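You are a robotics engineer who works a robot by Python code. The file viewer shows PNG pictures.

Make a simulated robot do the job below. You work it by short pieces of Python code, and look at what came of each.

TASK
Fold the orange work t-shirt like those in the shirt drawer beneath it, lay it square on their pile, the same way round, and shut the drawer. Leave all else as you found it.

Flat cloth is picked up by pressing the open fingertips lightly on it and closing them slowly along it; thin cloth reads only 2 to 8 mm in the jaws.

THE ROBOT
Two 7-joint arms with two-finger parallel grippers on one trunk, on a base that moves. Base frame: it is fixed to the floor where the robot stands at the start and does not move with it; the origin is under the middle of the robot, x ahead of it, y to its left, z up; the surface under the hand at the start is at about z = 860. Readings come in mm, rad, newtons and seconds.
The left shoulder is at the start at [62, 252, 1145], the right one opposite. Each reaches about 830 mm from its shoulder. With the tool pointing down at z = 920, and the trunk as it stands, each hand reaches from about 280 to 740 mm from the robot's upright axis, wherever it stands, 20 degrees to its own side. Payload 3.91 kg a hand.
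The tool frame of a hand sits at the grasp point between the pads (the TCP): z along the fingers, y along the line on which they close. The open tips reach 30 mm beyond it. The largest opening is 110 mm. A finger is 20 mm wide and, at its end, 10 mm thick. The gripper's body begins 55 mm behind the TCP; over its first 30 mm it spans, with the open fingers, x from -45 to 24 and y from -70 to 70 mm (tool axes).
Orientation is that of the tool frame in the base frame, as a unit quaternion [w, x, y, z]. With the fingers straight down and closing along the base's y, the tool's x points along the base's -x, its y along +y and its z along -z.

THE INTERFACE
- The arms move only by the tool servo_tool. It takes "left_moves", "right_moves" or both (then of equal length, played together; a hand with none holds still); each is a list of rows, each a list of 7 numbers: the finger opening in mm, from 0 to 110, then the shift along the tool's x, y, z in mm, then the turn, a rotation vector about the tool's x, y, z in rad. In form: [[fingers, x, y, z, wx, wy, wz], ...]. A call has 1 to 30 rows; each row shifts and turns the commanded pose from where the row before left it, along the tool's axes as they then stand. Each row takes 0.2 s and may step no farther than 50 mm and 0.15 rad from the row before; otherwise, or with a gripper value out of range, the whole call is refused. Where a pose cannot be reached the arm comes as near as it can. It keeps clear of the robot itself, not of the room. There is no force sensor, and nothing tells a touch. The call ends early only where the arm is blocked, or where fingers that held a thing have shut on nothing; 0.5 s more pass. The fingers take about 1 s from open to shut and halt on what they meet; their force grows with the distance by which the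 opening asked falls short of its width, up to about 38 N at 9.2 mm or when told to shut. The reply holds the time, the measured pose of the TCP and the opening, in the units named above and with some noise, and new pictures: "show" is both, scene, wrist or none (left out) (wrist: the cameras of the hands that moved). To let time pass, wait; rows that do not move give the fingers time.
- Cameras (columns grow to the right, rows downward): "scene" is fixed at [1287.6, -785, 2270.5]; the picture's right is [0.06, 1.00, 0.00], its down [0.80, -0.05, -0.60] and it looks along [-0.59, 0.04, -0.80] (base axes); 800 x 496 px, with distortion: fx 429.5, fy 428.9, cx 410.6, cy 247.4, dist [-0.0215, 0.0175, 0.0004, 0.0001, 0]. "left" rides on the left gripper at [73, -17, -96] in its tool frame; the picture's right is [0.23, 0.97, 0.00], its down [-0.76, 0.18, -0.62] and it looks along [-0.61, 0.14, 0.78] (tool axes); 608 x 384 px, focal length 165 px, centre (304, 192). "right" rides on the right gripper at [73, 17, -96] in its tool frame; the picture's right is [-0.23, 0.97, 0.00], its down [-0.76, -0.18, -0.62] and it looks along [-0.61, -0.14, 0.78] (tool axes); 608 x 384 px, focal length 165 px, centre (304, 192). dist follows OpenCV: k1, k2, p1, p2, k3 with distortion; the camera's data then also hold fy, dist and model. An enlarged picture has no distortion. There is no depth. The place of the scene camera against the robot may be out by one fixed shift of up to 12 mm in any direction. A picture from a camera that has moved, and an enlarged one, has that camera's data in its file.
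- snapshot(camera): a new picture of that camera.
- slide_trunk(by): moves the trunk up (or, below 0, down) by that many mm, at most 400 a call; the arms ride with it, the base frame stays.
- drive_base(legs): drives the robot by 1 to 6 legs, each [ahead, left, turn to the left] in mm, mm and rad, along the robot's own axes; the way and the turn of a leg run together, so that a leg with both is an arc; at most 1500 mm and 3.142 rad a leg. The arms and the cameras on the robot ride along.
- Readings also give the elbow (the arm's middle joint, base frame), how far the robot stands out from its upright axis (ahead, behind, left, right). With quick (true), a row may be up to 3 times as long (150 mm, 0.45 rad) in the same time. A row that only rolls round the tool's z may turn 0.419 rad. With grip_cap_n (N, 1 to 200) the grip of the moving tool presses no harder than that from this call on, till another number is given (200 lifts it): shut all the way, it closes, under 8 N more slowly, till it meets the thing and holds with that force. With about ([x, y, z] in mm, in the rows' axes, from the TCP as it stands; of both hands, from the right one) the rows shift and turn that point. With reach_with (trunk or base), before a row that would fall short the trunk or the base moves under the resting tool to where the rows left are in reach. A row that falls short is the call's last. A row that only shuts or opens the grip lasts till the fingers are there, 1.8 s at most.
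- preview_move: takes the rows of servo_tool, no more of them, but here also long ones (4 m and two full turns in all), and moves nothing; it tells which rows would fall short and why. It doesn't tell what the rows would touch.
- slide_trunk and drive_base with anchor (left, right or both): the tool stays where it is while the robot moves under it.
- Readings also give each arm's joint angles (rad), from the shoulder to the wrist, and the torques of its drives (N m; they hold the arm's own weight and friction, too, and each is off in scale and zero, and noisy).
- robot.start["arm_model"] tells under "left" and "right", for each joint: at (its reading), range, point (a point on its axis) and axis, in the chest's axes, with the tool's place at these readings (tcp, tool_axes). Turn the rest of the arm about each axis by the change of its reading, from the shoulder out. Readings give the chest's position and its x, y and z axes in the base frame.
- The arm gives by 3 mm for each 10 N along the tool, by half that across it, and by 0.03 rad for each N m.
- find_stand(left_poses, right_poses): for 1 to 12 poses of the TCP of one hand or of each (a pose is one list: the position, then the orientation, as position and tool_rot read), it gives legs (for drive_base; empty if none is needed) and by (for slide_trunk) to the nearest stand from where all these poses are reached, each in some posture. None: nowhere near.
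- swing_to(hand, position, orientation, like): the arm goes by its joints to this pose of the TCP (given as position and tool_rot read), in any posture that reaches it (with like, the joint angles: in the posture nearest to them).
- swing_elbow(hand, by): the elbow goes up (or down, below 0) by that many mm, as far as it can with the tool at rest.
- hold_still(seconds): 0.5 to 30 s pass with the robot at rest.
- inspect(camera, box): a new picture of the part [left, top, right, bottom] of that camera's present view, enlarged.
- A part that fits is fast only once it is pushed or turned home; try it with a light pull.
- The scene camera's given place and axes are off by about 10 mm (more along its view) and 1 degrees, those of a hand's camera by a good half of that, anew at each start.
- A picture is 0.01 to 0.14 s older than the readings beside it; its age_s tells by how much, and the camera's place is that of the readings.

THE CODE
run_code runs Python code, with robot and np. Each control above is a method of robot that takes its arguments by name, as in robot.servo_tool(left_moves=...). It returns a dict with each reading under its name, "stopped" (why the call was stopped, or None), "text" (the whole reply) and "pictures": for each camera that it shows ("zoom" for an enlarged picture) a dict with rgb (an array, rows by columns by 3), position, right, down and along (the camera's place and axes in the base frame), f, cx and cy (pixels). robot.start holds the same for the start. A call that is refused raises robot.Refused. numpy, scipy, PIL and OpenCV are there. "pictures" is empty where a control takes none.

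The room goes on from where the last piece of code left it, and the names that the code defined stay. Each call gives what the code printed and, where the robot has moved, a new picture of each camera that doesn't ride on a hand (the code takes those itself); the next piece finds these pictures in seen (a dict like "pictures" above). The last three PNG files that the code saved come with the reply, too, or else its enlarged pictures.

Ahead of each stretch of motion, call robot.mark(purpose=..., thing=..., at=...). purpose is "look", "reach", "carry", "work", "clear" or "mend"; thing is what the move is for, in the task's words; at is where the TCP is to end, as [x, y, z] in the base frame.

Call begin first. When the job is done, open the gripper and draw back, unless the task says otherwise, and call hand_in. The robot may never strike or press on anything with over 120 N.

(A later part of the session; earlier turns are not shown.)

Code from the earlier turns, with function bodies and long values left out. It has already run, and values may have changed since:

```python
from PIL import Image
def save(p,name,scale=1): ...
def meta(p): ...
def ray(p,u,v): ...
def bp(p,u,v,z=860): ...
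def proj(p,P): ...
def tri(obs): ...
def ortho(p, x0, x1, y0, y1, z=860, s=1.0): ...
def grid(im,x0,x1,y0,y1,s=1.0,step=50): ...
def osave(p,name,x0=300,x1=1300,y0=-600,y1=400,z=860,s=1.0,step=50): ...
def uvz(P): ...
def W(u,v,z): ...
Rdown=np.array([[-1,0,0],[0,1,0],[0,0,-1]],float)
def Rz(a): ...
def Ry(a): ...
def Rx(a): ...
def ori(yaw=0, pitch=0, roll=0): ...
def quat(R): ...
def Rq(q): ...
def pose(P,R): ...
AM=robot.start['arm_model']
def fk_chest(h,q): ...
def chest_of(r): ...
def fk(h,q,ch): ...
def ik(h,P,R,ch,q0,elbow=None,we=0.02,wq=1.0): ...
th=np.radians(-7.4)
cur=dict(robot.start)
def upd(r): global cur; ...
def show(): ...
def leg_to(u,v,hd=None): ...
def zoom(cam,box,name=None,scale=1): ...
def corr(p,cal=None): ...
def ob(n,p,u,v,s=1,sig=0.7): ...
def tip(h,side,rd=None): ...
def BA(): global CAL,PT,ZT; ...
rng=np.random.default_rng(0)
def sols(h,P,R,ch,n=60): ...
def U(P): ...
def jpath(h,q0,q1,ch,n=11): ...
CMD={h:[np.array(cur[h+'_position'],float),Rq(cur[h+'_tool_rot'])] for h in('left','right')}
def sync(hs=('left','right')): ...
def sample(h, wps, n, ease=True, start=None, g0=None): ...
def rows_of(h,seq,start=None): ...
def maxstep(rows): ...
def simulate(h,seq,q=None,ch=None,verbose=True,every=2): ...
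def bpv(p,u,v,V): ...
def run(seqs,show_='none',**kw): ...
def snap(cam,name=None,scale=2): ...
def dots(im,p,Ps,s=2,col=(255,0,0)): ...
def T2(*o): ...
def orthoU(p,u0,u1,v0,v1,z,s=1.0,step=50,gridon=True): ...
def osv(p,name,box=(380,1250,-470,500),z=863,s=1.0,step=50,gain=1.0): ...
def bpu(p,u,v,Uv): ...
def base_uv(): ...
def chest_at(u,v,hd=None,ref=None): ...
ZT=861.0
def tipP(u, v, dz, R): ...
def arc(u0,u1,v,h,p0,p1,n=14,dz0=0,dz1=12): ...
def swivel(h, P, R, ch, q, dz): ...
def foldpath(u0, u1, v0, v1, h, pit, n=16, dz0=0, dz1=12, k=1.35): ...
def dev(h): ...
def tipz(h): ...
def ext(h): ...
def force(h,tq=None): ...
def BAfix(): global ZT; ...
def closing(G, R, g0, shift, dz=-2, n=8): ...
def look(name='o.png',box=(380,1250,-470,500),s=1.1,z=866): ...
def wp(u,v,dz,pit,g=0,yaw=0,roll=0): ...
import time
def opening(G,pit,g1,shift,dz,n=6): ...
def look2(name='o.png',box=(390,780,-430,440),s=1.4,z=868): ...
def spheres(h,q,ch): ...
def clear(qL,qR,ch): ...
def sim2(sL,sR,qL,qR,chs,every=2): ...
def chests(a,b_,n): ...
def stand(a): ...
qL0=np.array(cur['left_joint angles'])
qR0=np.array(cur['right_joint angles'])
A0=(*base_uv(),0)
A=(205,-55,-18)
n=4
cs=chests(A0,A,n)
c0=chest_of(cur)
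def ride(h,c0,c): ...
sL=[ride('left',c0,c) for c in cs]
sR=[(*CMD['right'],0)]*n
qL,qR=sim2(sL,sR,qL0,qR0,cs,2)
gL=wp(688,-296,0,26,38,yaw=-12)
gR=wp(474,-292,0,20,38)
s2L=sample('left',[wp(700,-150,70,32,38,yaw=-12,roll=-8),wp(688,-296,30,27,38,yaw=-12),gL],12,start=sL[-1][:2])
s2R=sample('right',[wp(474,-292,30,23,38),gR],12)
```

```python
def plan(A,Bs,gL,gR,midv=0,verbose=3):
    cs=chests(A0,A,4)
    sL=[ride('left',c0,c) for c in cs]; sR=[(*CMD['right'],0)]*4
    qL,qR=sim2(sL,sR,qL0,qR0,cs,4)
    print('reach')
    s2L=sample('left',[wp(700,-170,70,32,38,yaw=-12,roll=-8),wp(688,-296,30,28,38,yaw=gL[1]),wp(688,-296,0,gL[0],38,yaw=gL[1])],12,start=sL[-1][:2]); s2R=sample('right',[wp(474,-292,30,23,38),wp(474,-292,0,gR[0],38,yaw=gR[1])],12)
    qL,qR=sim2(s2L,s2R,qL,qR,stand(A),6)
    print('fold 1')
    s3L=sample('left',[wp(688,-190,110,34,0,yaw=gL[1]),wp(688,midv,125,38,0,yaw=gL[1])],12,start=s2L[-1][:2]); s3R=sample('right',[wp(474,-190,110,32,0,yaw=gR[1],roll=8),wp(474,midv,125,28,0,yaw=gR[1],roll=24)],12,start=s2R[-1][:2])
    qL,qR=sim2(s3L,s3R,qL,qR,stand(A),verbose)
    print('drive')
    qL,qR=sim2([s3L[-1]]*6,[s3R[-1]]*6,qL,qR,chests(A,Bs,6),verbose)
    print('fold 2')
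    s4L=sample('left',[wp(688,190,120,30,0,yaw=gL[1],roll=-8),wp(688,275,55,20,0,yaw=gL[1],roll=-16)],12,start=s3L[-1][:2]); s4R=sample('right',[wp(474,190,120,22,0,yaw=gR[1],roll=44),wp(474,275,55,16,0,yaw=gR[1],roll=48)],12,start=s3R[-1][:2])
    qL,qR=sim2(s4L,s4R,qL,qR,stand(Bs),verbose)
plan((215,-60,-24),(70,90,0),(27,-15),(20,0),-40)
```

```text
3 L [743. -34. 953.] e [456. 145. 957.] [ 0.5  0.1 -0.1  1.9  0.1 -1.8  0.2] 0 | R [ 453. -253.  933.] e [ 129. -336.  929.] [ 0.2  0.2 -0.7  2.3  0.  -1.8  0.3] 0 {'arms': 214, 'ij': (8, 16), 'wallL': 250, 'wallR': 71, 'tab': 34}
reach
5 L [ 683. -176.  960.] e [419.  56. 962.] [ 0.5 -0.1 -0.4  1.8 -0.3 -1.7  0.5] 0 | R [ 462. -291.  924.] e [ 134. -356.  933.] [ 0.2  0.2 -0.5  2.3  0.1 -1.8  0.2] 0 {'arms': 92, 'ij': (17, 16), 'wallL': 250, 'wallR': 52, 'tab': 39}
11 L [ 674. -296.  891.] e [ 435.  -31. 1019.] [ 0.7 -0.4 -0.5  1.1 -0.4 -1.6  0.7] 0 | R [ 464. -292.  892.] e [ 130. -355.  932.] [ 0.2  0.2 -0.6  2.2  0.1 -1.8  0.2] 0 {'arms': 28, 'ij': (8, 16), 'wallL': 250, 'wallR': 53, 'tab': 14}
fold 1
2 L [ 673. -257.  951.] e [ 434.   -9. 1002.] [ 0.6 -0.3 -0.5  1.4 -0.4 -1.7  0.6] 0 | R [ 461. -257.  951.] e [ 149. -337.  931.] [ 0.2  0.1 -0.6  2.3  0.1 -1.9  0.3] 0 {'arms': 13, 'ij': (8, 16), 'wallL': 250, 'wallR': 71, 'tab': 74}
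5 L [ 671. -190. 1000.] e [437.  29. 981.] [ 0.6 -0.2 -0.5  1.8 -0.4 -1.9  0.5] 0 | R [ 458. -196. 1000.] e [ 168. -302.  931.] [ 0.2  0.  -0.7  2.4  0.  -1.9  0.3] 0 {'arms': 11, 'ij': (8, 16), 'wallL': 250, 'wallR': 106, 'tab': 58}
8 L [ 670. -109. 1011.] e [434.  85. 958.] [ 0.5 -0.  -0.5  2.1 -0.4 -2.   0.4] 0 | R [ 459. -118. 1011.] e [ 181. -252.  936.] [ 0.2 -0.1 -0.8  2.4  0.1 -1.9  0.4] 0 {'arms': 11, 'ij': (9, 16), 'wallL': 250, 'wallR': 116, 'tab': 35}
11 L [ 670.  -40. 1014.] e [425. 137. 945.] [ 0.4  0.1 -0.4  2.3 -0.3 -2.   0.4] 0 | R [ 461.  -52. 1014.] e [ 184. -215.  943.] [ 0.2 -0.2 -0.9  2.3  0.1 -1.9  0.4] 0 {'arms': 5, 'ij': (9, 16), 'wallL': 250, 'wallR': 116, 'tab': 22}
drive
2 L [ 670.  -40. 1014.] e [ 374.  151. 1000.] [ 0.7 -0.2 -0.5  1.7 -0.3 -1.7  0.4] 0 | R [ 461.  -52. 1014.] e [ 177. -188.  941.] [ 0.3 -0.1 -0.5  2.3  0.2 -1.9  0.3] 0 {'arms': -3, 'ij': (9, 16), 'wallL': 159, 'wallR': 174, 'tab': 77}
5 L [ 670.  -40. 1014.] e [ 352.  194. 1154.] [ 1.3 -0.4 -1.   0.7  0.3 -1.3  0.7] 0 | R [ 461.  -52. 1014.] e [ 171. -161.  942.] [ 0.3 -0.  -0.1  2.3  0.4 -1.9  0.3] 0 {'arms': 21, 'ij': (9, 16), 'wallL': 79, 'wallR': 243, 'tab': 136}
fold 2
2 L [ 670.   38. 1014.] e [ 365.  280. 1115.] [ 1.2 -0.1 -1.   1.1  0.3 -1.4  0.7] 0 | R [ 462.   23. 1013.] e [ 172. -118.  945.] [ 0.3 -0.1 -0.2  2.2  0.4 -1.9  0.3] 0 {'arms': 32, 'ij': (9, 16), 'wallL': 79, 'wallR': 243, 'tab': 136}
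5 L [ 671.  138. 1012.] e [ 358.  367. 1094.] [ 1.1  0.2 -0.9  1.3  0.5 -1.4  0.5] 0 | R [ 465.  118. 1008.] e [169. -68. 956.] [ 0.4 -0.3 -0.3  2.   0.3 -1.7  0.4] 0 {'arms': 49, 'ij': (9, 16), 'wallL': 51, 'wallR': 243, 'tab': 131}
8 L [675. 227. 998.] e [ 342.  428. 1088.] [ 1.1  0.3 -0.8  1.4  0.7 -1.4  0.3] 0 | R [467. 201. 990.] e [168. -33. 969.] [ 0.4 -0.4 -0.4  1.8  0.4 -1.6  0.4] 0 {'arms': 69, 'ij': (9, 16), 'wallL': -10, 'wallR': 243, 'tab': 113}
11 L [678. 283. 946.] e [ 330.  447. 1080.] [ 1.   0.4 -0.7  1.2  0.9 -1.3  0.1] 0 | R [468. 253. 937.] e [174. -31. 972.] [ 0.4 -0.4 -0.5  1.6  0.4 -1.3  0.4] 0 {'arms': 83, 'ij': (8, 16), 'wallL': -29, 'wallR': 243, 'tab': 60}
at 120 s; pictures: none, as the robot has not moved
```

```python
def rod(a,t):
    x,y,z=a; c=np.cos(t); s=np.sin(t); C=1-c
    return np.array([[c+x*x*C,x*y*C-z*s,x*z*C+y*s],[y*x*C+z*s,c+y*y*C,y*z*C-x*s],[z*x*C-y*s,z*y*C+x*s,c+z*z*C]])
FM={h:(np.array(AM[h]['point']),np.array([np.array(a)/np.linalg.norm(a) for a in AM[h]['axis']]),np.array(AM[h]['at']),np.array(AM[h]['tcp']),np.array(AM[h]['tool_axes']).T,np.array(AM[h]['range'])) for h in('left','right')}
def ffk(h,q,ch):
    pt,ax,at,tcp,TA,_=FM[h]; R=ch[1]; t=ch[0]; ps=np.empty((7,3)); az=np.empty((7,3))
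    for i in range(7):
        ps[i]=R@pt[i]+t; az[i]=R@ax[i]; R=R@rod(ax[i],q[i]-at[i]); t=ps[i]-R@pt[i]
    return R@tcp+t,R@TA,ps,az
def fik(h,P,R,ch,q,it=3):
    for k in range(it):
        p,r,ps,az=ffk(h,q,ch); E=R@r.T; d=p-ps
        e=np.concatenate([P-p,150*np.array([E[2,1]-E[1,2],E[0,2]-E[2,0],E[1,0]-E[0,1]])])
        J=np.array([az[:,1]*d[:,2]-az[:,2]*d[:,1],az[:,2]*d[:,0]-az[:,0]*d[:,2],az[:,0]*d[:,1]-az[:,1]*d[:,0],300*az[:,0],300*az[:,1],300*az[:,2]])
        dq=J.T@np.linalg.solve(J@J.T+100*np.eye(6),e); m=np.abs(dq).max()
        q=q+dq*(1 if m<0.4 else 0.4/m)
    p,r,ps,az=ffk(h,q,ch)
    return q,np.linalg.norm(P-p),p,r,ps
TU=np.linspace(0,1,6)[:,None]; TF=np.array([.2,.4,.55,.7,.85,1])[:,None]
RAD=np.array([62,50,50,50,50,62,48,58,68,66,42,52,42,42,33,38,33,28,18,16.])
HS={h:np.array([(0,0,-140),(0,0,-110),(-8,-42,-75),(-8,0,-75),(-8,42,-75),(73,17*s,-100),(0,0,-30),(0,0,0)],float) for h,s in(('left',-1),('right',1))}
RU=Rz(-np.degrees(th))
def fsph(h,p,r,ps): return np.vstack([ps[1]+(ps[3]-ps[1])*TU,ps[3]+(ps[5]-ps[3])*TF,p+HS[h]@r.T])@RU.T
def ori2(yaw,pitch,roll=0):
    return rod((0,0,1),th+np.radians(yaw))@rod((0,1,0),-np.radians(pitch))@rod((1,0,0),np.radians(roll))@Rdown
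def tipQ(u,v,dz,R):
    P=W(u,v,0)-R[:,2]*30; P[2]=ZT+dz+30*abs(R[2,2])+7*abs(R[2,0]); return P
def wq(k,g=0): 
    R=ori2(*k[3:6]); return (tipQ(k[0],k[1],k[2],R),R,g)
TOPC=chest_at(0,0,th,ref=cur)
def fstand(a):
    M=rod((0,0,1),np.radians(a[2])); return W(a[0],a[1],0)+M@TOPC[0],M@TOPC[1]
def evalsteps(steps,qL,qR,verbose=0):
    cost=0; rep=[]
    for i,(l,r_,ch) in enumerate(steps):
        qL,eL,p,r,ps=fik('left',l[0],l[1],ch,qL); a=fsph('left',p,r,ps)
        qR,eR,p,r,ps=fik('right',r_[0],r_[1],ch,qR); b_=fsph('right',p,r,ps)
        D=(np.linalg.norm(a[:,None]-b_[None],axis=2)-RAD[:,None]-RAD[None]).min()
        wl=480-(a[:,1]+RAD).max(); wr=(b_[:,1]-RAD).min()+470
        tb=min(np.where(x[:12,0]+RAD[:12]>416,x[:12,2]-RAD[:12]-861,999).min() for x in(a,b_))
        cam=min(x[17,2]-28-861 for x in(a,b_))
        mg=min(min((q-FM['left'][5][:,0]).min(),(FM['left'][5][:,1]-q).min(),q[3]-0.4) for q in(qL,qR))
        pen=lambda x,m: max(0,m-x)**2
        cost+=pen(D,40)+pen(wl,45)+pen(wr,45)+pen(tb,45)+pen(cam,30)+pen(mg*300,36)+eL**2+eR**2
        if verbose and(i%verbose==verbose-1 or i==len(steps)-1): print(i,'L',uvz(l[0]).round(),'e',a[5].round(),qL.round(2),'R',uvz(r_[0]).round(),'e',b_[5].round(),qR.round(2),'D %d wl %d wr %d tb %d mg %.2f err %d'%(D,wl,wr,tb,mg,max(eL,eR)))
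    return cost,qL,qR
def lin(a,b_,n): return [np.array(a,float)+(np.array(b_,float)-a)*t for t in np.arange(1,n+1)/n]
names='uA vA hA uB vB hB midv yL pL0 pL1 rL1 pL2 rL2 pL3 rL3 pL4 rL4 yR pR0 pR1 rR1 pR2 rR2 pR3 rR3 pR4 rR4 dyL dyR'.split()
x0=np.array([215,-60,-24,100,40,0,-40,-15,27,34,0,38,0,30,-5,20,-10,0,20,32,12,28,30,22,44,16,48,0,0.])
sg=np.array([20,20,5,25,25,6,30,6,4,5,5,5,5,5,5,5,5,6,3,5,5,5,5,5,5,5,5,5,5.])
def keys(x):
    d=dict(zip(names,x)); g=d.get
    KL=[(688,-300,0,g('yL'),g('pL0'),0),(688,-190,115,g('yL'),g('pL1'),g('rL1')),(688,g('midv'),125,g('yL')+.4*g('dyL'),g('pL2'),g('rL2')),(688,185,120,g('yL')+.8*g('dyL'),g('pL3'),g('rL3')),(688,272,50,g('yL')+g('dyL'),g('pL4'),g('rL4'))]
    KR=[(472,-300,0,g('yR'),g('pR0'),0),(472,-190,115,g('yR'),g('pR1'),g('rR1')),(472,g('midv'),125,g('yR')+.4*g('dyR'),g('pR2'),g('rR2')),(472,185,120,g('yR')+.8*g('dyR'),g('pR3'),g('rR3')),(472,272,50,g('yR')+g('dyR'),g('pR4'),g('rR4'))]
    return x[0:3],x[3:6],KL,KR
def steps_of(x):
    A,Bs,KL,KR=keys(x); st_=[]
    for a in lin(A0,A,3):
        c=fstand(a); st_.append((ride('left',c0,c),CMD['right'],c))
    cA=fstand(A); cB=fstand(Bs); t=uvz(st_[-1][0][0]+30*st_[-1][0][1][:,2])
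    kl=(t[0],t[1],62,A[2],25,0); kr=(466,-253,42,0,26,0)
    hl=np.array(KL[0])+[0,-8,35,0,2,0]; hr=np.array(KR[0])+[0,-8,30,0,3,0]
    for l,r_ in zip(lin(kl,hl,4)+[KL[0]],lin(kr,hr,4)+[KR[0]]): st_.append((wq(l),wq(r_),cA))
    for i in(0,1):
        for l,r_ in zip(lin(KL[i],KL[i+1],3),lin(KR[i],KR[i+1],3)): st_.append((wq(l),wq(r_),cA))
    for a in lin(A,Bs,4): st_.append((wq(KL[2]),wq(KR[2]),fstand(a)))
    for i in(2,3):
        for l,r_ in zip(lin(KL[i],KL[i+1],3),lin(KR[i],KR[i+1],3)): st_.append((wq(l),wq(r_),cB))
    return st_
def obj(x):
    d=dict(zip(names,x)); c=evalsteps(steps_of(x),qL0,qR0)[0]
    c+=0.004*((x[0]-x[3])**2+(x[1]-x[4])**2)+0.1*(x[2]-x[5])**2+0.3*(d['yL']**2+d['yR']**2+d['dyL']**2+d['dyR']**2)+0.08*(d['rR4']-d['rL4'])**2
    c+=max(0,x[0]-235)**2+max(0,x[3]-235)**2+5*max(0,d['pL0']-32)**2+5*max(0,d['pR0']-30)**2+max(0,abs(d['midv']+20)-120)**2
    for k in('pL','pR'): c+=0.1*np.sum(np.diff([d[k+str(i)] for i in range(5)])**2)
    for k in('rL','rR'): c+=0.1*np.sum(np.diff([0]+[d[k+str(i)] for i in range(1,5)])**2)
    return c
def es(obj,x,sg,T=50,lam=24):
    t0=time.time(); best=(obj(x),x.copy()); s=sg.copy(); n=len(x); C=np.eye(n); k=0; sig=1.0
    w=np.log(lam/2+.5)-np.log(np.arange(1,lam//2+1)); w/=w.sum()
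    while time.time()-t0<T:
        Lc=np.linalg.cholesky(C); Zs=rng.standard_normal((lam,n))@Lc.T; f=np.array([obj(x+sig*sg*z) for z in Zs]); o=f.argsort()[:lam//2]
        if f[o[0]]<best[0]: best=(f[o[0]],x+sig*sg*Zs[o[0]])
        x=x+sig*sg*(w@Zs[o]); C=0.92*C+0.08*(Zs[o].T*w)@Zs[o]; sig*=0.985; k+=1
    print('gens',k,'best',best[0]); return best[1]
print(obj(x0))
xb=es(obj,x0,sg,T=70)
print(dict(zip(names,xb.round().tolist()))); evalsteps(steps_of(xb),qL0,qR0,1)[0]
```

```text
12927.060726049376
gens 117 best 290.91232883552806
{'uA': 80.0, 'vA': -7.0, 'hA': -34.0, 'uB': 104.0, 'vB': 120.0, 'hB': -23.0, 'midv': -55.0, 'yL': -11.0, 'pL0': 30.0, 'pL1': 28.0, 'rL1': -5.0, 'pL2': 28.0, 'rL2': -4.0, 'pL3': 29.0, 'rL3': -1.0, 'pL4': 19.0, 'rL4': 4.0, 'yR': 6.0, 'pR0': 24.0, 'pR1': 28.0, 'rR1': 18.0, 'pR2': 38.0, 'rR2': 28.0, 'pR3': 47.0, 'rR3': 32.0, 'pR4': 56.0, 'rR4': 32.0, 'dyL': -6.0, 'dyR': 4.0}
0 L [634. 166. 953.] e [315. 277. 957.] [ 0.46  0.12 -0.12  1.93  0.11 -1.81  0.16] R [ 453. -253.  933.] e [ 116. -334.  947.] [ 0.23  0.33 -0.31  2.23  0.27 -1.76  0.29] D 317 wl 140 wr 74 tb 105 mg 0.19 err 0
1 L [630.  46. 953.] e [339. 219. 957.] [ 0.46  0.12 -0.12  1.93  0.11 -1.81  0.16] R [ 453. -253.  933.] e [ 106. -317.  955.] [ 0.45  0.18 -0.52  1.99  0.25 -1.72  0.23] D 215 wl 179 wr 91 tb 81 mg 0.19 err 0
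2 L [604. -75. 953.] e [353. 152. 957.] [ 0.46  0.12 -0.12  1.93  0.11 -1.81  0.16] R [ 453. -253.  933.] e [  92. -298.  976.] [ 0.6  -0.01 -0.68  1.73  0.25 -1.64  0.17] D 111 wl 219 wr 110 tb 81 mg 0.19 err 0
3 L [ 621. -132.  946.] e [360. 108. 971.] [ 0.56  0.03 -0.19  1.74 -0.02 -1.71  0.28] R [ 454. -267.  930.] e [  90. -307.  977.] [ 0.61  0.02 -0.66  1.71  0.28 -1.62  0.13] D 97 wl 219 wr 101 tb 47 mg 0.29 err 0
4 L [ 638. -189.  939.] e [368.  63. 993.] [ 0.68 -0.07 -0.24  1.49 -0.14 -1.6   0.42] R [ 456. -281.  927.] e [  87. -315.  979.] [ 0.62  0.04 -0.64  1.69  0.32 -1.6   0.08] D 66 wl 219 wr 92 tb 70 mg 0.34 err 0
5 L [ 655. -247.  932.] e [ 379.   17. 1029.] [ 0.83 -0.16 -0.26  1.17 -0.25 -1.46  0.59] R [ 457. -295.  924.] e [  85. -324.  980.] [ 0.63  0.06 -0.62  1.67  0.36 -1.57  0.03] D 56 wl 219 wr 84 tb 106 mg 0.24 err 0
6 L [ 672. -305.  925.] e [ 396.  -35. 1100.] [ 1.08 -0.26 -0.25  0.65 -0.34 -1.24  0.83] R [ 458. -309.  921.] e [  84. -332.  983.] [ 0.64  0.09 -0.6   1.65  0.4  -1.55 -0.02] D 49 wl 219 wr 76 tb 163 mg 0.14 err 0
7 L [ 673. -297.  890.] e [ 400.  -35. 1103.] [ 1.09 -0.26 -0.24  0.52 -0.32 -1.15  0.85] R [ 460. -301.  891.] e [  86. -324.  981.] [ 0.63  0.06 -0.63  1.57  0.37 -1.52 -0.02] D 53 wl 219 wr 83 tb 142 mg 0.12 err 0
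8 L [ 674. -260.  929.] e [ 390.   -0. 1053.] [ 0.92 -0.19 -0.22  0.99 -0.28 -1.39  0.69] R [ 460. -268.  929.] e [  96. -315.  983.] [ 0.64  0.02 -0.61  1.65  0.45 -1.61  0.  ] D 43 wl 219 wr 93 tb 130 mg 0.21 err 0
9 L [ 674. -222.  967.] e [ 390.   21. 1034.] [ 0.85 -0.14 -0.18  1.26 -0.22 -1.55  0.58] R [ 459. -234.  967.] e [ 109. -303.  987.] [ 0.66 -0.03 -0.58  1.71  0.52 -1.68  0.03] D 40 wl 219 wr 105 tb 110 mg 0.26 err 0
10 L [ 674. -185. 1006.] e [ 395.   38. 1026.] [ 0.82 -0.09 -0.14  1.46 -0.17 -1.69  0.5 ] R [ 459. -200. 1004.] e [ 124. -288.  992.] [ 0.67 -0.1  -0.56  1.75  0.59 -1.75  0.06] D 43 wl 219 wr 120 tb 102 mg 0.26 err 0
11 L [ 675. -140. 1009.] e [ 395.   64. 1009.] [ 0.75 -0.03 -0.1   1.61 -0.13 -1.77  0.43] R [ 459. -158. 1007.] e [ 120. -266.  985.] [ 0.62 -0.14 -0.6   1.78  0.58 -1.69  0.07] D 45 wl 219 wr 142 tb 86 mg 0.24 err 0
12 L [ 675.  -95. 1012.] e [395.  90. 997.] [ 0.7   0.03 -0.05  1.73 -0.07 -1.83  0.37] R [ 458. -114. 1009.] e [ 116. -244.  979.] [ 0.57 -0.19 -0.65  1.79  0.57 -1.62  0.07] D 47 wl 219 wr 164 tb 74 mg 0.18 err 0
13 L [ 675.  -50. 1016.] e [395. 116. 988.] [ 0.65  0.09  0.01  1.83 -0.02 -1.88  0.3 ] R [ 458.  -71. 1011.] e [ 111. -222.  976.] [ 0.53 -0.23 -0.7   1.79  0.56 -1.55  0.05] D 49 wl 219 wr 185 tb 64 mg 0.13 err 0
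14 L [ 675.  -50. 1016.] e [395. 131. 999.] [ 0.71  0.02 -0.08  1.73 -0.06 -1.84  0.34] R [ 458.  -71. 1011.] e [ 115. -213.  968.] [ 0.52 -0.15 -0.62  1.87  0.6  -1.58  0.04] D 55 wl 180 wr 195 tb 75 mg 0.17 err 0
15 L [ 675.  -50. 1016.] e [ 395.  146. 1012.] [ 0.77 -0.06 -0.16  1.61 -0.1  -1.79  0.38] R [ 458.  -71. 1011.] e [ 117. -203.  963.] [ 0.5  -0.07 -0.54  1.93  0.65 -1.61  0.03] D 61 wl 142 wr 205 tb 89 mg 0.22 err 0
16 L [ 675.  -50. 1016.] e [ 395.  161. 1028.] [ 0.83 -0.14 -0.22  1.48 -0.13 -1.74  0.43] R [ 458.  -71. 1011.] e [ 120. -193.  958.] [ 0.48  0.01 -0.45  1.99  0.71 -1.64  0.02] D 67 wl 105 wr 214 tb 105 mg 0.26 err 0
17 L [ 675.  -50. 1016.] e [ 394.  176. 1048.] [ 0.89 -0.23 -0.27  1.33 -0.15 -1.67  0.47] R [ 458.  -71. 1011.] e [ 121. -183.  955.] [ 0.46  0.08 -0.35  2.05  0.77 -1.66  0.  ] D 74 wl 68 wr 224 tb 124 mg 0.17 err 0
18 L [ 675.   30. 1014.] e [ 389.  224. 1013.] [ 0.76 -0.11 -0.22  1.6  -0.1  -1.77  0.36] R [ 457.    8. 1009.] e [ 119. -141.  948.] [ 0.4  -0.02 -0.5   2.06  0.63 -1.58  0.04] D 63 wl 68 wr 267 tb 89 mg 0.23 err 0
19 L [ 674.  110. 1012.] e [384. 273. 990.] [ 0.66  0.02 -0.13  1.8  -0.01 -1.84  0.26] R [ 457.   87. 1006.] e [118. -98. 946.] [ 0.36 -0.12 -0.66  2.02  0.49 -1.47  0.07] D 53 wl 68 wr 294 tb 66 mg 0.17 err 0
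20 L [ 674.  190. 1011.] e [377. 323. 976.] [ 0.57  0.13 -0.01  1.93  0.09 -1.87  0.16] R [ 456.  166. 1004.] e [117. -56. 951.] [ 0.32 -0.23 -0.81  1.93  0.35 -1.35  0.1 ] D 44 wl 68 wr 294 tb 52 mg 0.13 err 0
21 L [675. 217. 988.] e [372. 340. 972.] [ 0.54  0.17  0.02  1.9   0.11 -1.87  0.13] R [456. 195. 980.] e [103. -48. 948.] [ 0.27 -0.23 -0.87  1.85  0.31 -1.2   0.06] D 43 wl 68 wr 294 tb 49 mg 0.13 err 0
22 L [677. 245. 965.] e [368. 357. 970.] [ 0.5   0.21  0.05  1.87  0.13 -1.87  0.09] R [455. 224. 955.] e [ 93. -39. 947.] [ 0.23 -0.25 -0.92  1.76  0.26 -1.04  0.03] D 40 wl 61 wr 294 tb 46 mg 0.14 err 0
23 L [678. 273. 942.] e [365. 373. 969.] [ 0.48  0.25  0.08  1.82  0.15 -1.86  0.06] R [454. 253. 931.] e [ 86. -29. 947.] [ 0.2  -0.26 -0.96  1.65  0.23 -0.88  0.  ] D 39 wl 45 wr 294 tb 45 mg 0.14 err 0
at 120 s; pictures: none, as the robot has not moved
```

```python
def keys(x):
    d=dict(zip(names,x)); g=d.get; dv=x[4]-x[1]
    A=x[0:3]; Bs=np.array([x[0],x[4],x[2]])
    KL=[(688,-296,0,g('yL'),g('pL0'),0),(688,-190,115,g('yL'),g('pL1'),g('rL1')),(688,g('midv'),125,g('yL')+.4*g('dyL'),g('pL2'),g('rL2')),(688,185,120,g('yL')+.8*g('dyL'),g('pL3'),g('rL3')),(688,272,50,g('yL')+g('dyL'),g('pL4'),g('rL4'))]
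    KR=[(472,-296,0,g('yR'),g('pR0'),0),(472,-190,115,g('yR'),g('pR1'),g('rR1')),(472,g('midv'),125,g('yR')+.4*g('dyR'),g('pR2'),g('rR2')),(472,185,120,g('yR')+.8*g('dyR'),g('pR3'),g('rR3')),(472,272,50,g('yR')+g('dyR'),g('pR4'),g('rR4'))]
    return A,Bs,[np.array(k) for k in KL],[np.array(k) for k in KR]
def steps_of(x):
    A,Bs,KL,KR=keys(x); st_=[]; sh=np.array([0,Bs[1]-A[1],0,0,0,0])
    for a in lin(A0,A,3):
        c=fstand(a); st_.append((ride('left',c0,c),CMD['right'],c))
    cA=fstand(A); cB=fstand(Bs); t=uvz(st_[-1][0][0]+30*st_[-1][0][1][:,2])
    kl=(t[0],t[1],62,A[2],25,0); kr=(466,-253,42,0,26,0)
    hl=KL[0]+[0,-16,35,0,2,0]; hr=KR[0]+[0,-14,30,0,3,0]
    for l,r_ in zip(lin(kl,hl,4)+[KL[0]+[0,-16,0,0,0,0]],lin(kr,hr,4)+[KR[0]+[0,-14,0,0,0,0]]): st_.append((wq(l),wq(r_),cA))
    for i in(0,1):
        for l,r_ in zip(lin(KL[i],KL[i+1],3),lin(KR[i],KR[i+1],3)): st_.append((wq(l),wq(r_),cA))
    st_.append((wq(KL[2]+sh),wq(KR[2]+sh),cB))
    for l,r_ in zip(lin(KL[2]+sh,KL[3],3)+lin(KL[3],KL[4],3),lin(KR[2]+sh,KR[3],3)+lin(KR[3],KR[4],3)): st_.append((wq(l),wq(r_),cB))
    return st_
def obj(x):
    d=dict(zip(names,x)); c=evalsteps(steps_of(x),qL0,qR0)[0]
    c+=0.002*(x[1]-x[4])**2+0.3*(d['yL']**2+d['yR']**2+d['dyL']**2+d['dyR']**2)+0.08*(d['rR4']-d['rL4'])**2
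    c+=max(0,x[0]-235)**2+5*max(0,d['pL0']-30)**2+5*max(0,d['pR0']-28)**2+max(0,abs(d['midv']+70)-80)**2+max(0,d['midv']+x[4]-x[1]-150)**2
    for k in('pL','pR'): c+=0.1*np.sum(np.diff([d[k+str(i)] for i in range(5)])**2)
    for k in('rL','rR'): c+=0.1*np.sum(np.diff([0]+[d[k+str(i)] for i in range(1,5)])**2)
    return c
x1=xb.copy(); x1[0]=105; x1[2]=-30; x1[6]=-90
xc=es(obj,x1,sg*0.7,T=80)
print(dict(zip(names,xc.round().tolist()))); evalsteps(steps_of(xc),qL0,qR0,1)[0]
```

```text
gens 141 best 240.25961936474067
{'uA': 80.0, 'vA': -40.0, 'hA': -31.0, 'uB': 150.0, 'vB': 139.0, 'hB': -21.0, 'midv': -122.0, 'yL': -10.0, 'pL0': 28.0, 'pL1': 27.0, 'rL1': -5.0, 'pL2': 29.0, 'rL2': -4.0, 'pL3': 29.0, 'rL3': -2.0, 'pL4': 19.0, 'rL4': 6.0, 'yR': 6.0, 'pR0': 28.0, 'pR1': 37.0, 'rR1': 13.0, 'pR2': 41.0, 'rR2': 20.0, 'pR3': 50.0, 'rR3': 26.0, 'pR4': 58.0, 'rR4': 30.0, 'dyL': -4.0, 'dyR': 6.0}
0 L [632. 164. 953.] e [311. 270. 957.] [ 0.46  0.12 -0.12  1.93  0.11 -1.81  0.16] R [ 453. -253.  933.] e [ 120. -340.  945.] [ 0.22  0.32 -0.32  2.25  0.25 -1.77  0.31] D 314 wl 148 wr 67 tb 105 mg 0.19 err 0
1 L [628.  44. 953.] e [332. 205. 957.] [ 0.46  0.12 -0.12  1.93  0.11 -1.81  0.16] R [ 453. -253.  933.] e [ 112. -330.  951.] [ 0.42  0.16 -0.54  2.03  0.21 -1.75  0.27] D 212 wl 197 wr 77 tb 81 mg 0.19 err 0
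2 L [608. -79. 953.] e [345. 134. 957.] [ 0.46  0.12 -0.12  1.93  0.11 -1.81  0.16] R [ 453. -253.  933.] e [ 100. -319.  968.] [ 0.56 -0.02 -0.7   1.78  0.19 -1.68  0.23] D 110 wl 244 wr 88 tb 81 mg 0.19 err 0
3 L [ 624. -136.  946.] e [353.  90. 970.] [ 0.56  0.03 -0.2   1.74 -0.02 -1.72  0.28] R [ 454. -268.  930.] e [  94. -329.  967.] [ 0.56  0.01 -0.67  1.79  0.22 -1.64  0.19] D 92 wl 244 wr 78 tb 90 mg 0.28 err 0
4 L [ 640. -194.  939.] e [362.  46. 992.] [ 0.67 -0.07 -0.25  1.51 -0.13 -1.62  0.41] R [ 455. -282.  927.] e [  87. -339.  967.] [ 0.55  0.05 -0.65  1.79  0.25 -1.59  0.15] D 66 wl 244 wr 69 tb 69 mg 0.33 err 0
5 L [ 657. -252.  932.] e [ 374.    1. 1026.] [ 0.81 -0.17 -0.27  1.2  -0.23 -1.49  0.57] R [ 456. -297.  924.] e [  81. -348.  967.] [ 0.55  0.08 -0.63  1.78  0.29 -1.55  0.11] D 57 wl 244 wr 59 tb 103 mg 0.24 err 0
6 L [ 673. -310.  926.] e [ 391.  -49. 1090.] [ 1.04 -0.27 -0.26  0.72 -0.31 -1.29  0.79] R [ 457. -312.  920.] e [  75. -357.  967.] [ 0.55  0.11 -0.61  1.77  0.33 -1.5   0.06] D 52 wl 244 wr 50 tb 160 mg 0.13 err 0
7 L [ 674. -310.  891.] e [ 397.  -55. 1105.] [ 1.09 -0.28 -0.25  0.52 -0.3  -1.17  0.82] R [ 458. -311.  891.] e [  76. -354.  966.] [ 0.54  0.1  -0.63  1.69  0.32 -1.47  0.05] D 61 wl 244 wr 54 tb 145 mg 0.12 err 0
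8 L [ 674. -258.  929.] e [ 385.  -12. 1045.] [ 0.88 -0.19 -0.22  1.06 -0.25 -1.44  0.64] R [ 457. -264.  929.] e [  83. -336.  964.] [ 0.53  0.05 -0.64  1.79  0.34 -1.54  0.09] D 42 wl 244 wr 71 tb 121 mg 0.22 err 0
9 L [ 675. -221.  968.] e [ 386.    8. 1030.] [ 0.83 -0.14 -0.19  1.3  -0.2  -1.59  0.55] R [ 456. -231.  966.] e [  93. -323.  966.] [ 0.54 -0.   -0.64  1.87  0.38 -1.58  0.12] D 39 wl 244 wr 84 tb 106 mg 0.27 err 0
10 L [ 675. -185. 1006.] e [ 392.   23. 1024.] [ 0.82 -0.09 -0.14  1.48 -0.14 -1.73  0.47] R [ 455. -198. 1004.] e [ 105. -309.  969.] [ 0.55 -0.06 -0.65  1.93  0.41 -1.62  0.14] D 42 wl 244 wr 99 tb 101 mg 0.28 err 0
11 L [ 675. -162. 1009.] e [ 391.   37. 1015.] [ 0.78 -0.06 -0.13  1.56 -0.12 -1.76  0.44] R [ 455. -177. 1006.] e [ 105. -300.  968.] [ 0.54 -0.08 -0.66  1.93  0.43 -1.59  0.13] D 43 wl 244 wr 108 tb 91 mg 0.25 err 0
12 L [ 675. -140. 1012.] e [ 390.   51. 1007.] [ 0.74 -0.02 -0.11  1.64 -0.1  -1.78  0.4 ] R [ 455. -156. 1009.] e [ 105. -291.  966.] [ 0.53 -0.1  -0.68  1.93  0.45 -1.56  0.12] D 45 wl 244 wr 117 tb 83 mg 0.22 err 0
13 L [ 674. -117. 1016.] e [ 389.   66. 1000.] [ 0.71  0.01 -0.08  1.71 -0.07 -1.81  0.37] R [ 455. -135. 1012.] e [ 105. -282.  966.] [ 0.51 -0.12 -0.69  1.92  0.47 -1.53  0.1 ] D 47 wl 244 wr 126 tb 76 mg 0.20 err 0
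14 L [ 674.   62. 1016.] e [ 389.  245. 1000.] [ 0.71  0.01 -0.08  1.71 -0.07 -1.81  0.37] R [ 455.   44. 1012.] e [ 105. -103.  966.] [ 0.51 -0.12 -0.69  1.92  0.47 -1.53  0.1 ] D 47 wl 65 wr 305 tb 76 mg 0.20 err 0
15 L [ 674.  105. 1014.] e [386. 271. 989.] [ 0.65  0.07 -0.03  1.81 -0.03 -1.84  0.31] R [ 455.   85. 1009.] e [100. -83. 962.] [ 0.47 -0.16 -0.76  1.9   0.43 -1.45  0.09] D 46 wl 65 wr 325 tb 65 mg 0.17 err 0
16 L [ 674.  147. 1012.] e [383. 298. 980.] [ 0.6   0.13  0.03  1.89  0.02 -1.86  0.26] R [ 454.  127. 1006.] e [ 97. -64. 961.] [ 0.44 -0.21 -0.82  1.86  0.4  -1.36  0.08] D 45 wl 65 wr 329 tb 56 mg 0.14 err 0
17 L [ 674.  189. 1011.] e [379. 325. 973.] [ 0.54  0.18  0.11  1.95  0.08 -1.88  0.21] R [ 454.  168. 1004.] e [ 94. -45. 961.] [ 0.41 -0.25 -0.89  1.81  0.38 -1.26  0.06] D 44 wl 65 wr 329 tb 50 mg 0.13 err 0
18 L [675. 217. 988.] e [375. 342. 970.] [ 0.5   0.22  0.13  1.92  0.09 -1.89  0.18] R [454. 196. 979.] e [ 83. -36. 957.] [ 0.36 -0.25 -0.94  1.74  0.36 -1.12  0.02] D 42 wl 65 wr 329 tb 47 mg 0.12 err 0
19 L [677. 244. 965.] e [372. 358. 968.] [ 0.47  0.26  0.16  1.88  0.09 -1.89  0.16] R [454. 225. 955.] e [ 75. -26. 955.] [ 0.33 -0.26 -0.98  1.65  0.36 -0.97 -0.03] D 39 wl 60 wr 329 tb 45 mg 0.12 err 0
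20 L [678. 271. 942.] e [369. 374. 967.] [ 0.44  0.29  0.17  1.83  0.1  -1.88  0.13] R [454. 253. 931.] e [ 72. -17. 956.] [ 0.31 -0.28 -1.03  1.53  0.38 -0.82 -0.08] D 38 wl 44 wr 329 tb 44 mg 0.12 err 0
at 120 s; pictures: none, as the robot has not moved
```

```python
A,Bs,KL,KR=keys(xc)
robot.mark(purpose='reach',thing='t-shirt shoulders',at=list(wq(KL[0])[0]))
lg=leg_to(82,-36,th+np.radians(-31)); print(lg)
r=upd(robot.drive_base(legs=[lg],anchor='right')); sync(); show()
GLk=np.array([689,-312,0,-10,28,0.]); GRk=np.array([472,-310,0,6,27,0.])
def K(k,g,**kw):
    k=np.array(k,float)
    for n_,v_ in kw.items(): k['u v dz yaw pit rol'.split().index(n_)]=v_
    return wq(k,g)
sL=sample('left',[K(GLk,34,u=660,v=-215,dz=58,yaw=-20),K(GLk,34,dz=28)],10); sR=sample('right',[K(GRk,34,dz=26)],10)
evalsteps([(l,r_,chest_of(cur)) for l,r_ in zip(sL,sR)],np.array(cur['left_joint angles']),np.array(cur['right_joint angles']),3)
fL=sL+[K(GLk,34)]+[wq(k) for k in KL[:3]]; fR=sR+[K(GRk,34)]+[wq(k) for k in KR[:3]]
sh=np.array([0,Bs[1]-A[1],0,0,0,0]); fL+=[wq(k-sh) for k in KL[3:]]; fR+=[wq(k-sh) for k in KR[3:]]
print(robot.preview_move(left_moves=rows_of('left',fL),right_moves=rows_of('right',fR))['text'])
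```

```text
[-43.47363549468012, -93.04176290475421, -0.5412064327658226]
left tcp [608.4 -76.9 953.2] elbow [346.5 135.8 957.1] grip 38.4 q [0.456, 0.12, -0.124, 1.936, 0.11, -1.819, 0.161]
right tcp [ 451.4 -254.2  932.8] elbow [  98.6 -308.1  964.9] grip 40.0 q [0.532, -0.042, -0.663, 1.792, 0.155, -1.689, 0.197]
base [ 79.6 -38.3   0. ] -38.44546805327824 chest [  63.3  -29.8 1262.4] [0.7754, -0.6197, -0.1214] trunk [-514.0, 0.0] out [500.0, 280.0, 340.0, 320.0] stopped None t 125.0
2 L [ 626. -140.  952.] e [359.  87. 974.] [ 0.58  0.02 -0.2   1.73 -0.02 -1.73  0.28] R [ 453. -269.  929.] e [  95. -318.  966.] [ 0.54 -0.01 -0.64  1.78  0.2  -1.66  0.15] D 92 wl 242 wr 89 tb 50 mg 0.27 err 0
5 L [ 651. -224.  947.] e [ 374.   23. 1011.] [ 0.75 -0.12 -0.26  1.37 -0.17 -1.58  0.47] R [ 456. -290.  923.] e [  91. -332.  967.] [ 0.55  0.03 -0.61  1.76  0.25 -1.62  0.09] D 60 wl 242 wr 76 tb 88 mg 0.29 err 0
8 L [ 671. -294.  925.] e [ 391.  -35. 1073.] [ 0.99 -0.24 -0.26  0.84 -0.27 -1.36  0.71] R [ 458. -307.  918.] e [  89. -343.  969.] [ 0.56  0.06 -0.58  1.73  0.3  -1.59  0.03] D 54 wl 242 wr 65 tb 150 mg 0.16 err 0
9 L [ 675. -310.  919.] e [ 398.  -51. 1100.] [ 1.08 -0.27 -0.26  0.64 -0.28 -1.27  0.78] R [ 458. -311.  917.] e [  88. -345.  969.] [ 0.56  0.06 -0.58  1.73  0.32 -1.58  0.01] D 55 wl 242 wr 62 tb 163 mg 0.13 err 0
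every row is in reach
at 125 s; pictures: scene
```

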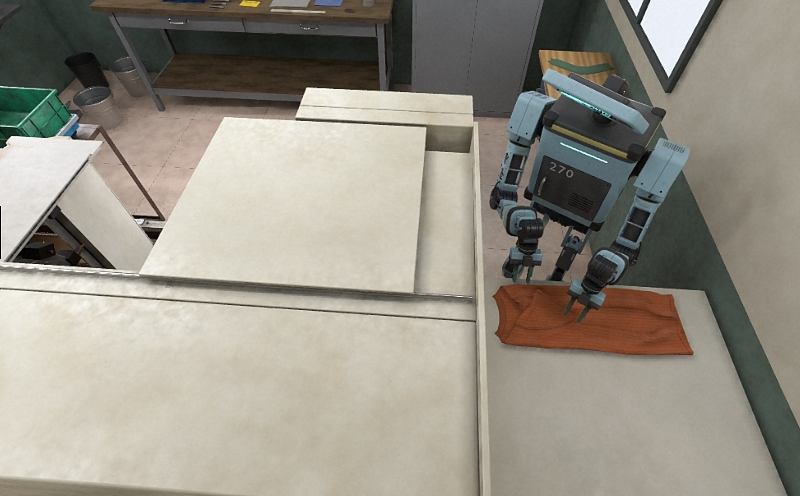

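```python
r=run({'left':sL,'right':sR}); show()
L24=snap('left'); R24=snap('right')
ZL24=zoom('left',[180,60,440,224],'l.png',2); ZR24=zoom('right',[180,70,440,234],'r.png',2)
a=orthoU(ZL24,620,740,-380,-240,866,4,20); b_=orthoU(ZR24,410,530,-380,-240,866,4,20)
Image.fromarray(np.hstack([a,b_])).save('a.png')
```

```text
left tcp [ 674.6 -308.9  919.4] elbow [ 396.9  -50.3 1098.1] grip 35.4 q [1.07, -0.271, -0.251, 0.66, -0.286, -1.272, 0.78]
right tcp [ 458.  -310.9  917.4] elbow [  88.1 -345.5  970. ] grip 34.0 q [0.564, 0.063, -0.579, 1.728, 0.312, -1.587, 0.019]
base [ 79.5 -38.4   0. ] -38.44546805327824 chest [  62.8  -29.7 1262.4] [0.7754, -0.6197, -0.1212] trunk [-514.0, 0.0] out [680.0, 280.0, 320.0, 320.0] stopped None t 127.6
at 128 s; pictures: scene, l.png, r.png, a.png
```

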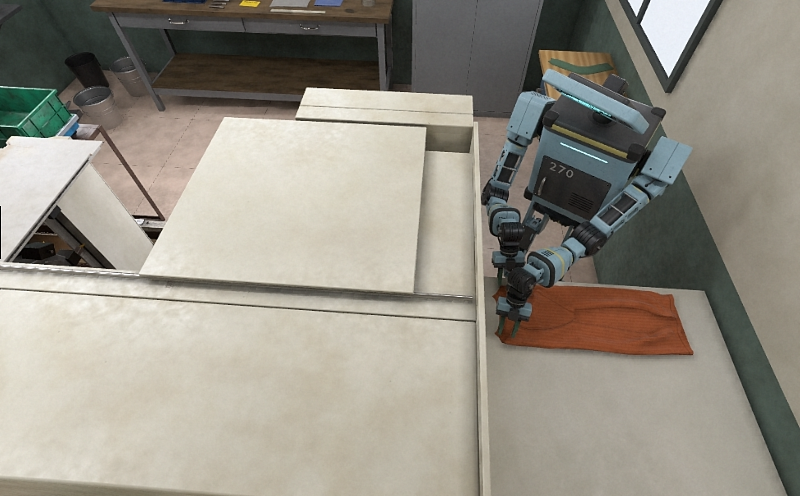

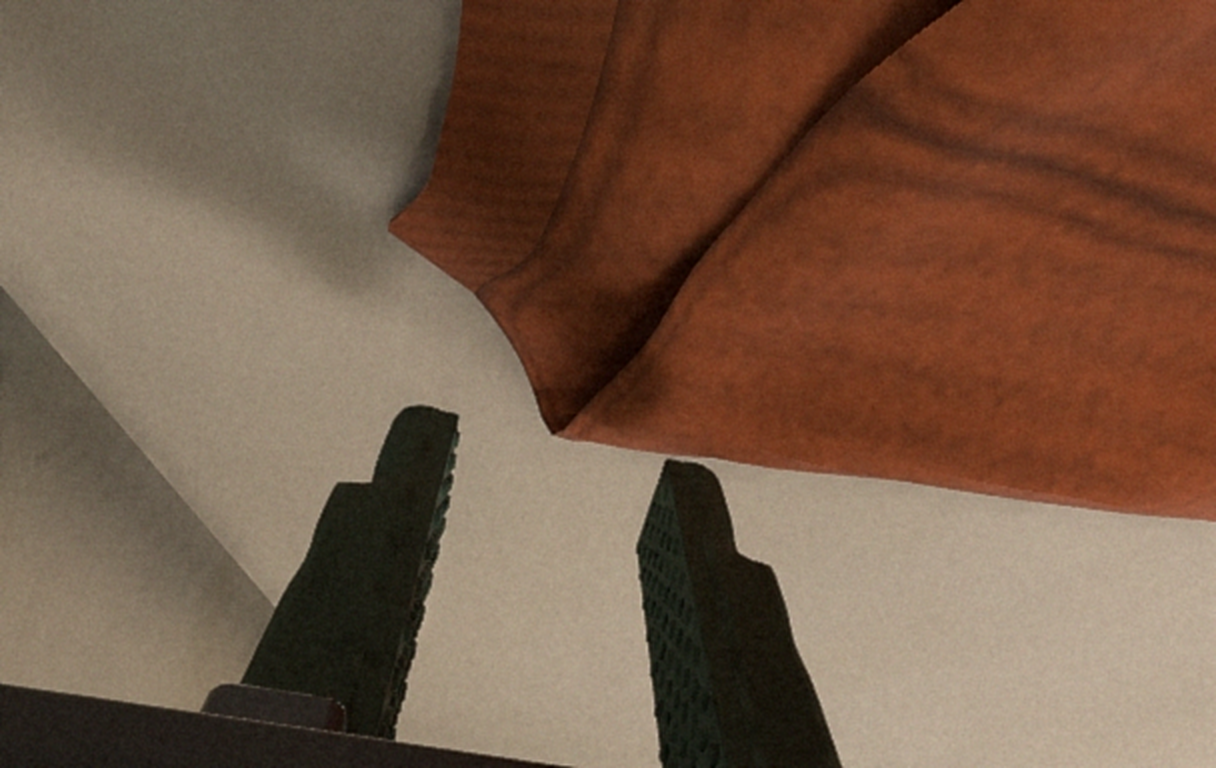

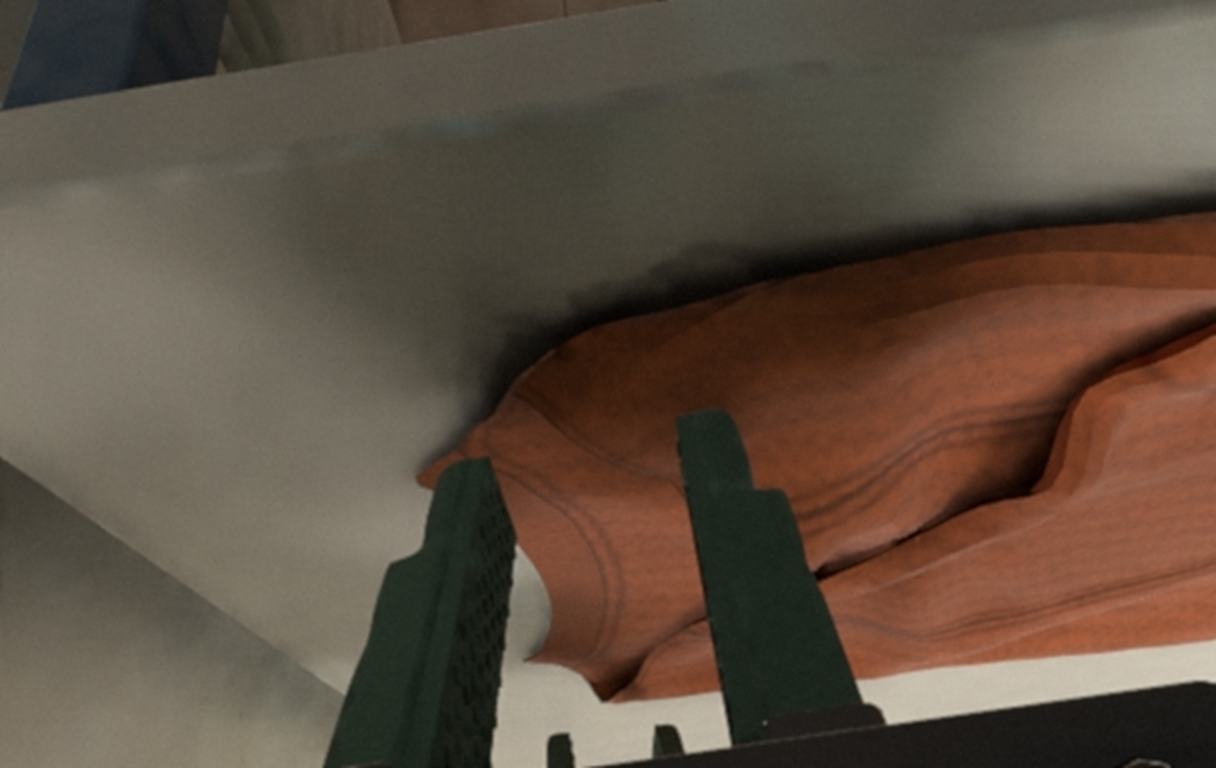

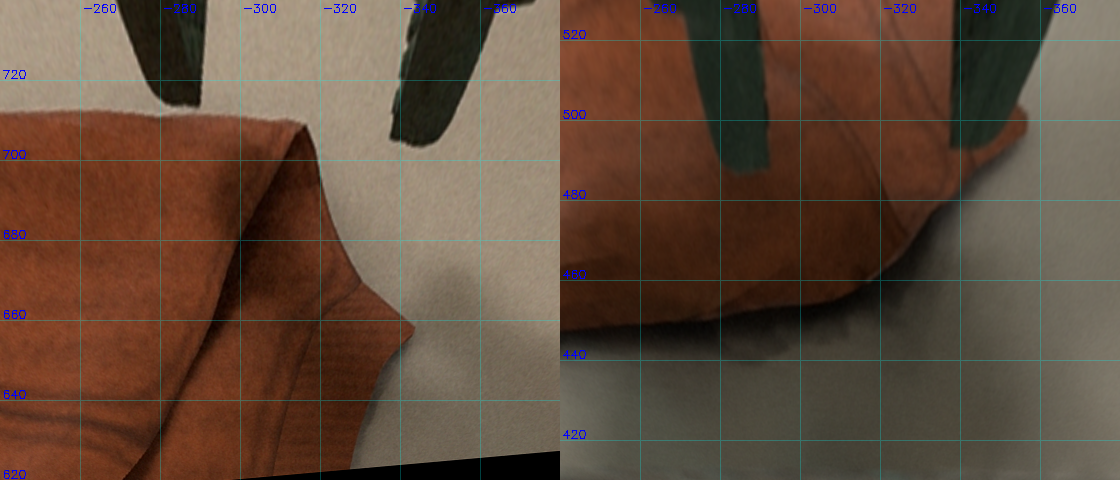

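```python
GLk=np.array([690,-305,0,-10,29,0.]); GRk=np.array([476,-309,0,6,27,0.])
def closeK(k,g0,dv,dz,n=8):
    y=np.radians(k[3]); out=[K(k,g0,dz=dz)]
    for i in range(1,n+1):
        f=i/n; out.append(K(k,g0*(1-f),dz=dz,u=k[0]-np.sin(y)*dv*f,v=k[1]+np.cos(y)*dv*f))
    return out+[out[-1]]
sL=[K(GLk,37,dz=18),K(GLk,37,dz=8),K(GLk,37,dz=1)]+closeK(GLk,37,16,-2.5)
sR=[K(GRk,37,dz=17),K(GRk,37,dz=8),K(GRk,37,dz=1)]+closeK(GRk,37,16,-1.5)
t=robot.preview_move(left_moves=rows_of('left',sL),right_moves=rows_of('right',sR))['text']; print(t)
if t.startswith('every'):
    r=run({'left':sL,'right':sR}); show()
    for h in('left','right'): print(h,dev(h),tipz(h))
    zoom('left',[200,70,420,209],'a.png',2); zoom('right',[200,90,420,229],'b.png',2); ZS25=look2()
```

```text
every row is in reach
left tcp [ 677.6 -287.6  890.4] elbow [ 391.4  -31.8 1070. ] grip 2.1 q [0.977, -0.23, -0.258, 0.745, -0.29, -1.239, 0.759]
right tcp [ 460.6 -294.5  892.8] elbow [  82.7 -334.2  963.9] grip 2.1 q [0.529, 0.045, -0.611, 1.686, 0.276, -1.506, 0.026]
base [ 79.6 -38.4   0. ] -38.44546805327824 chest [  62.5  -29.7 1262.4] [0.7755, -0.6197, -0.1208] trunk [-514.0, 0.0] out [670.0, 280.0, 320.0, 320.0] stopped None t 130.4
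left [-0.9 -0.9  2.3] 860.8
right [-0.2 -0.   3.4] 863.0
at 130 s; pictures: scene, a.png, b.png, o.png
```

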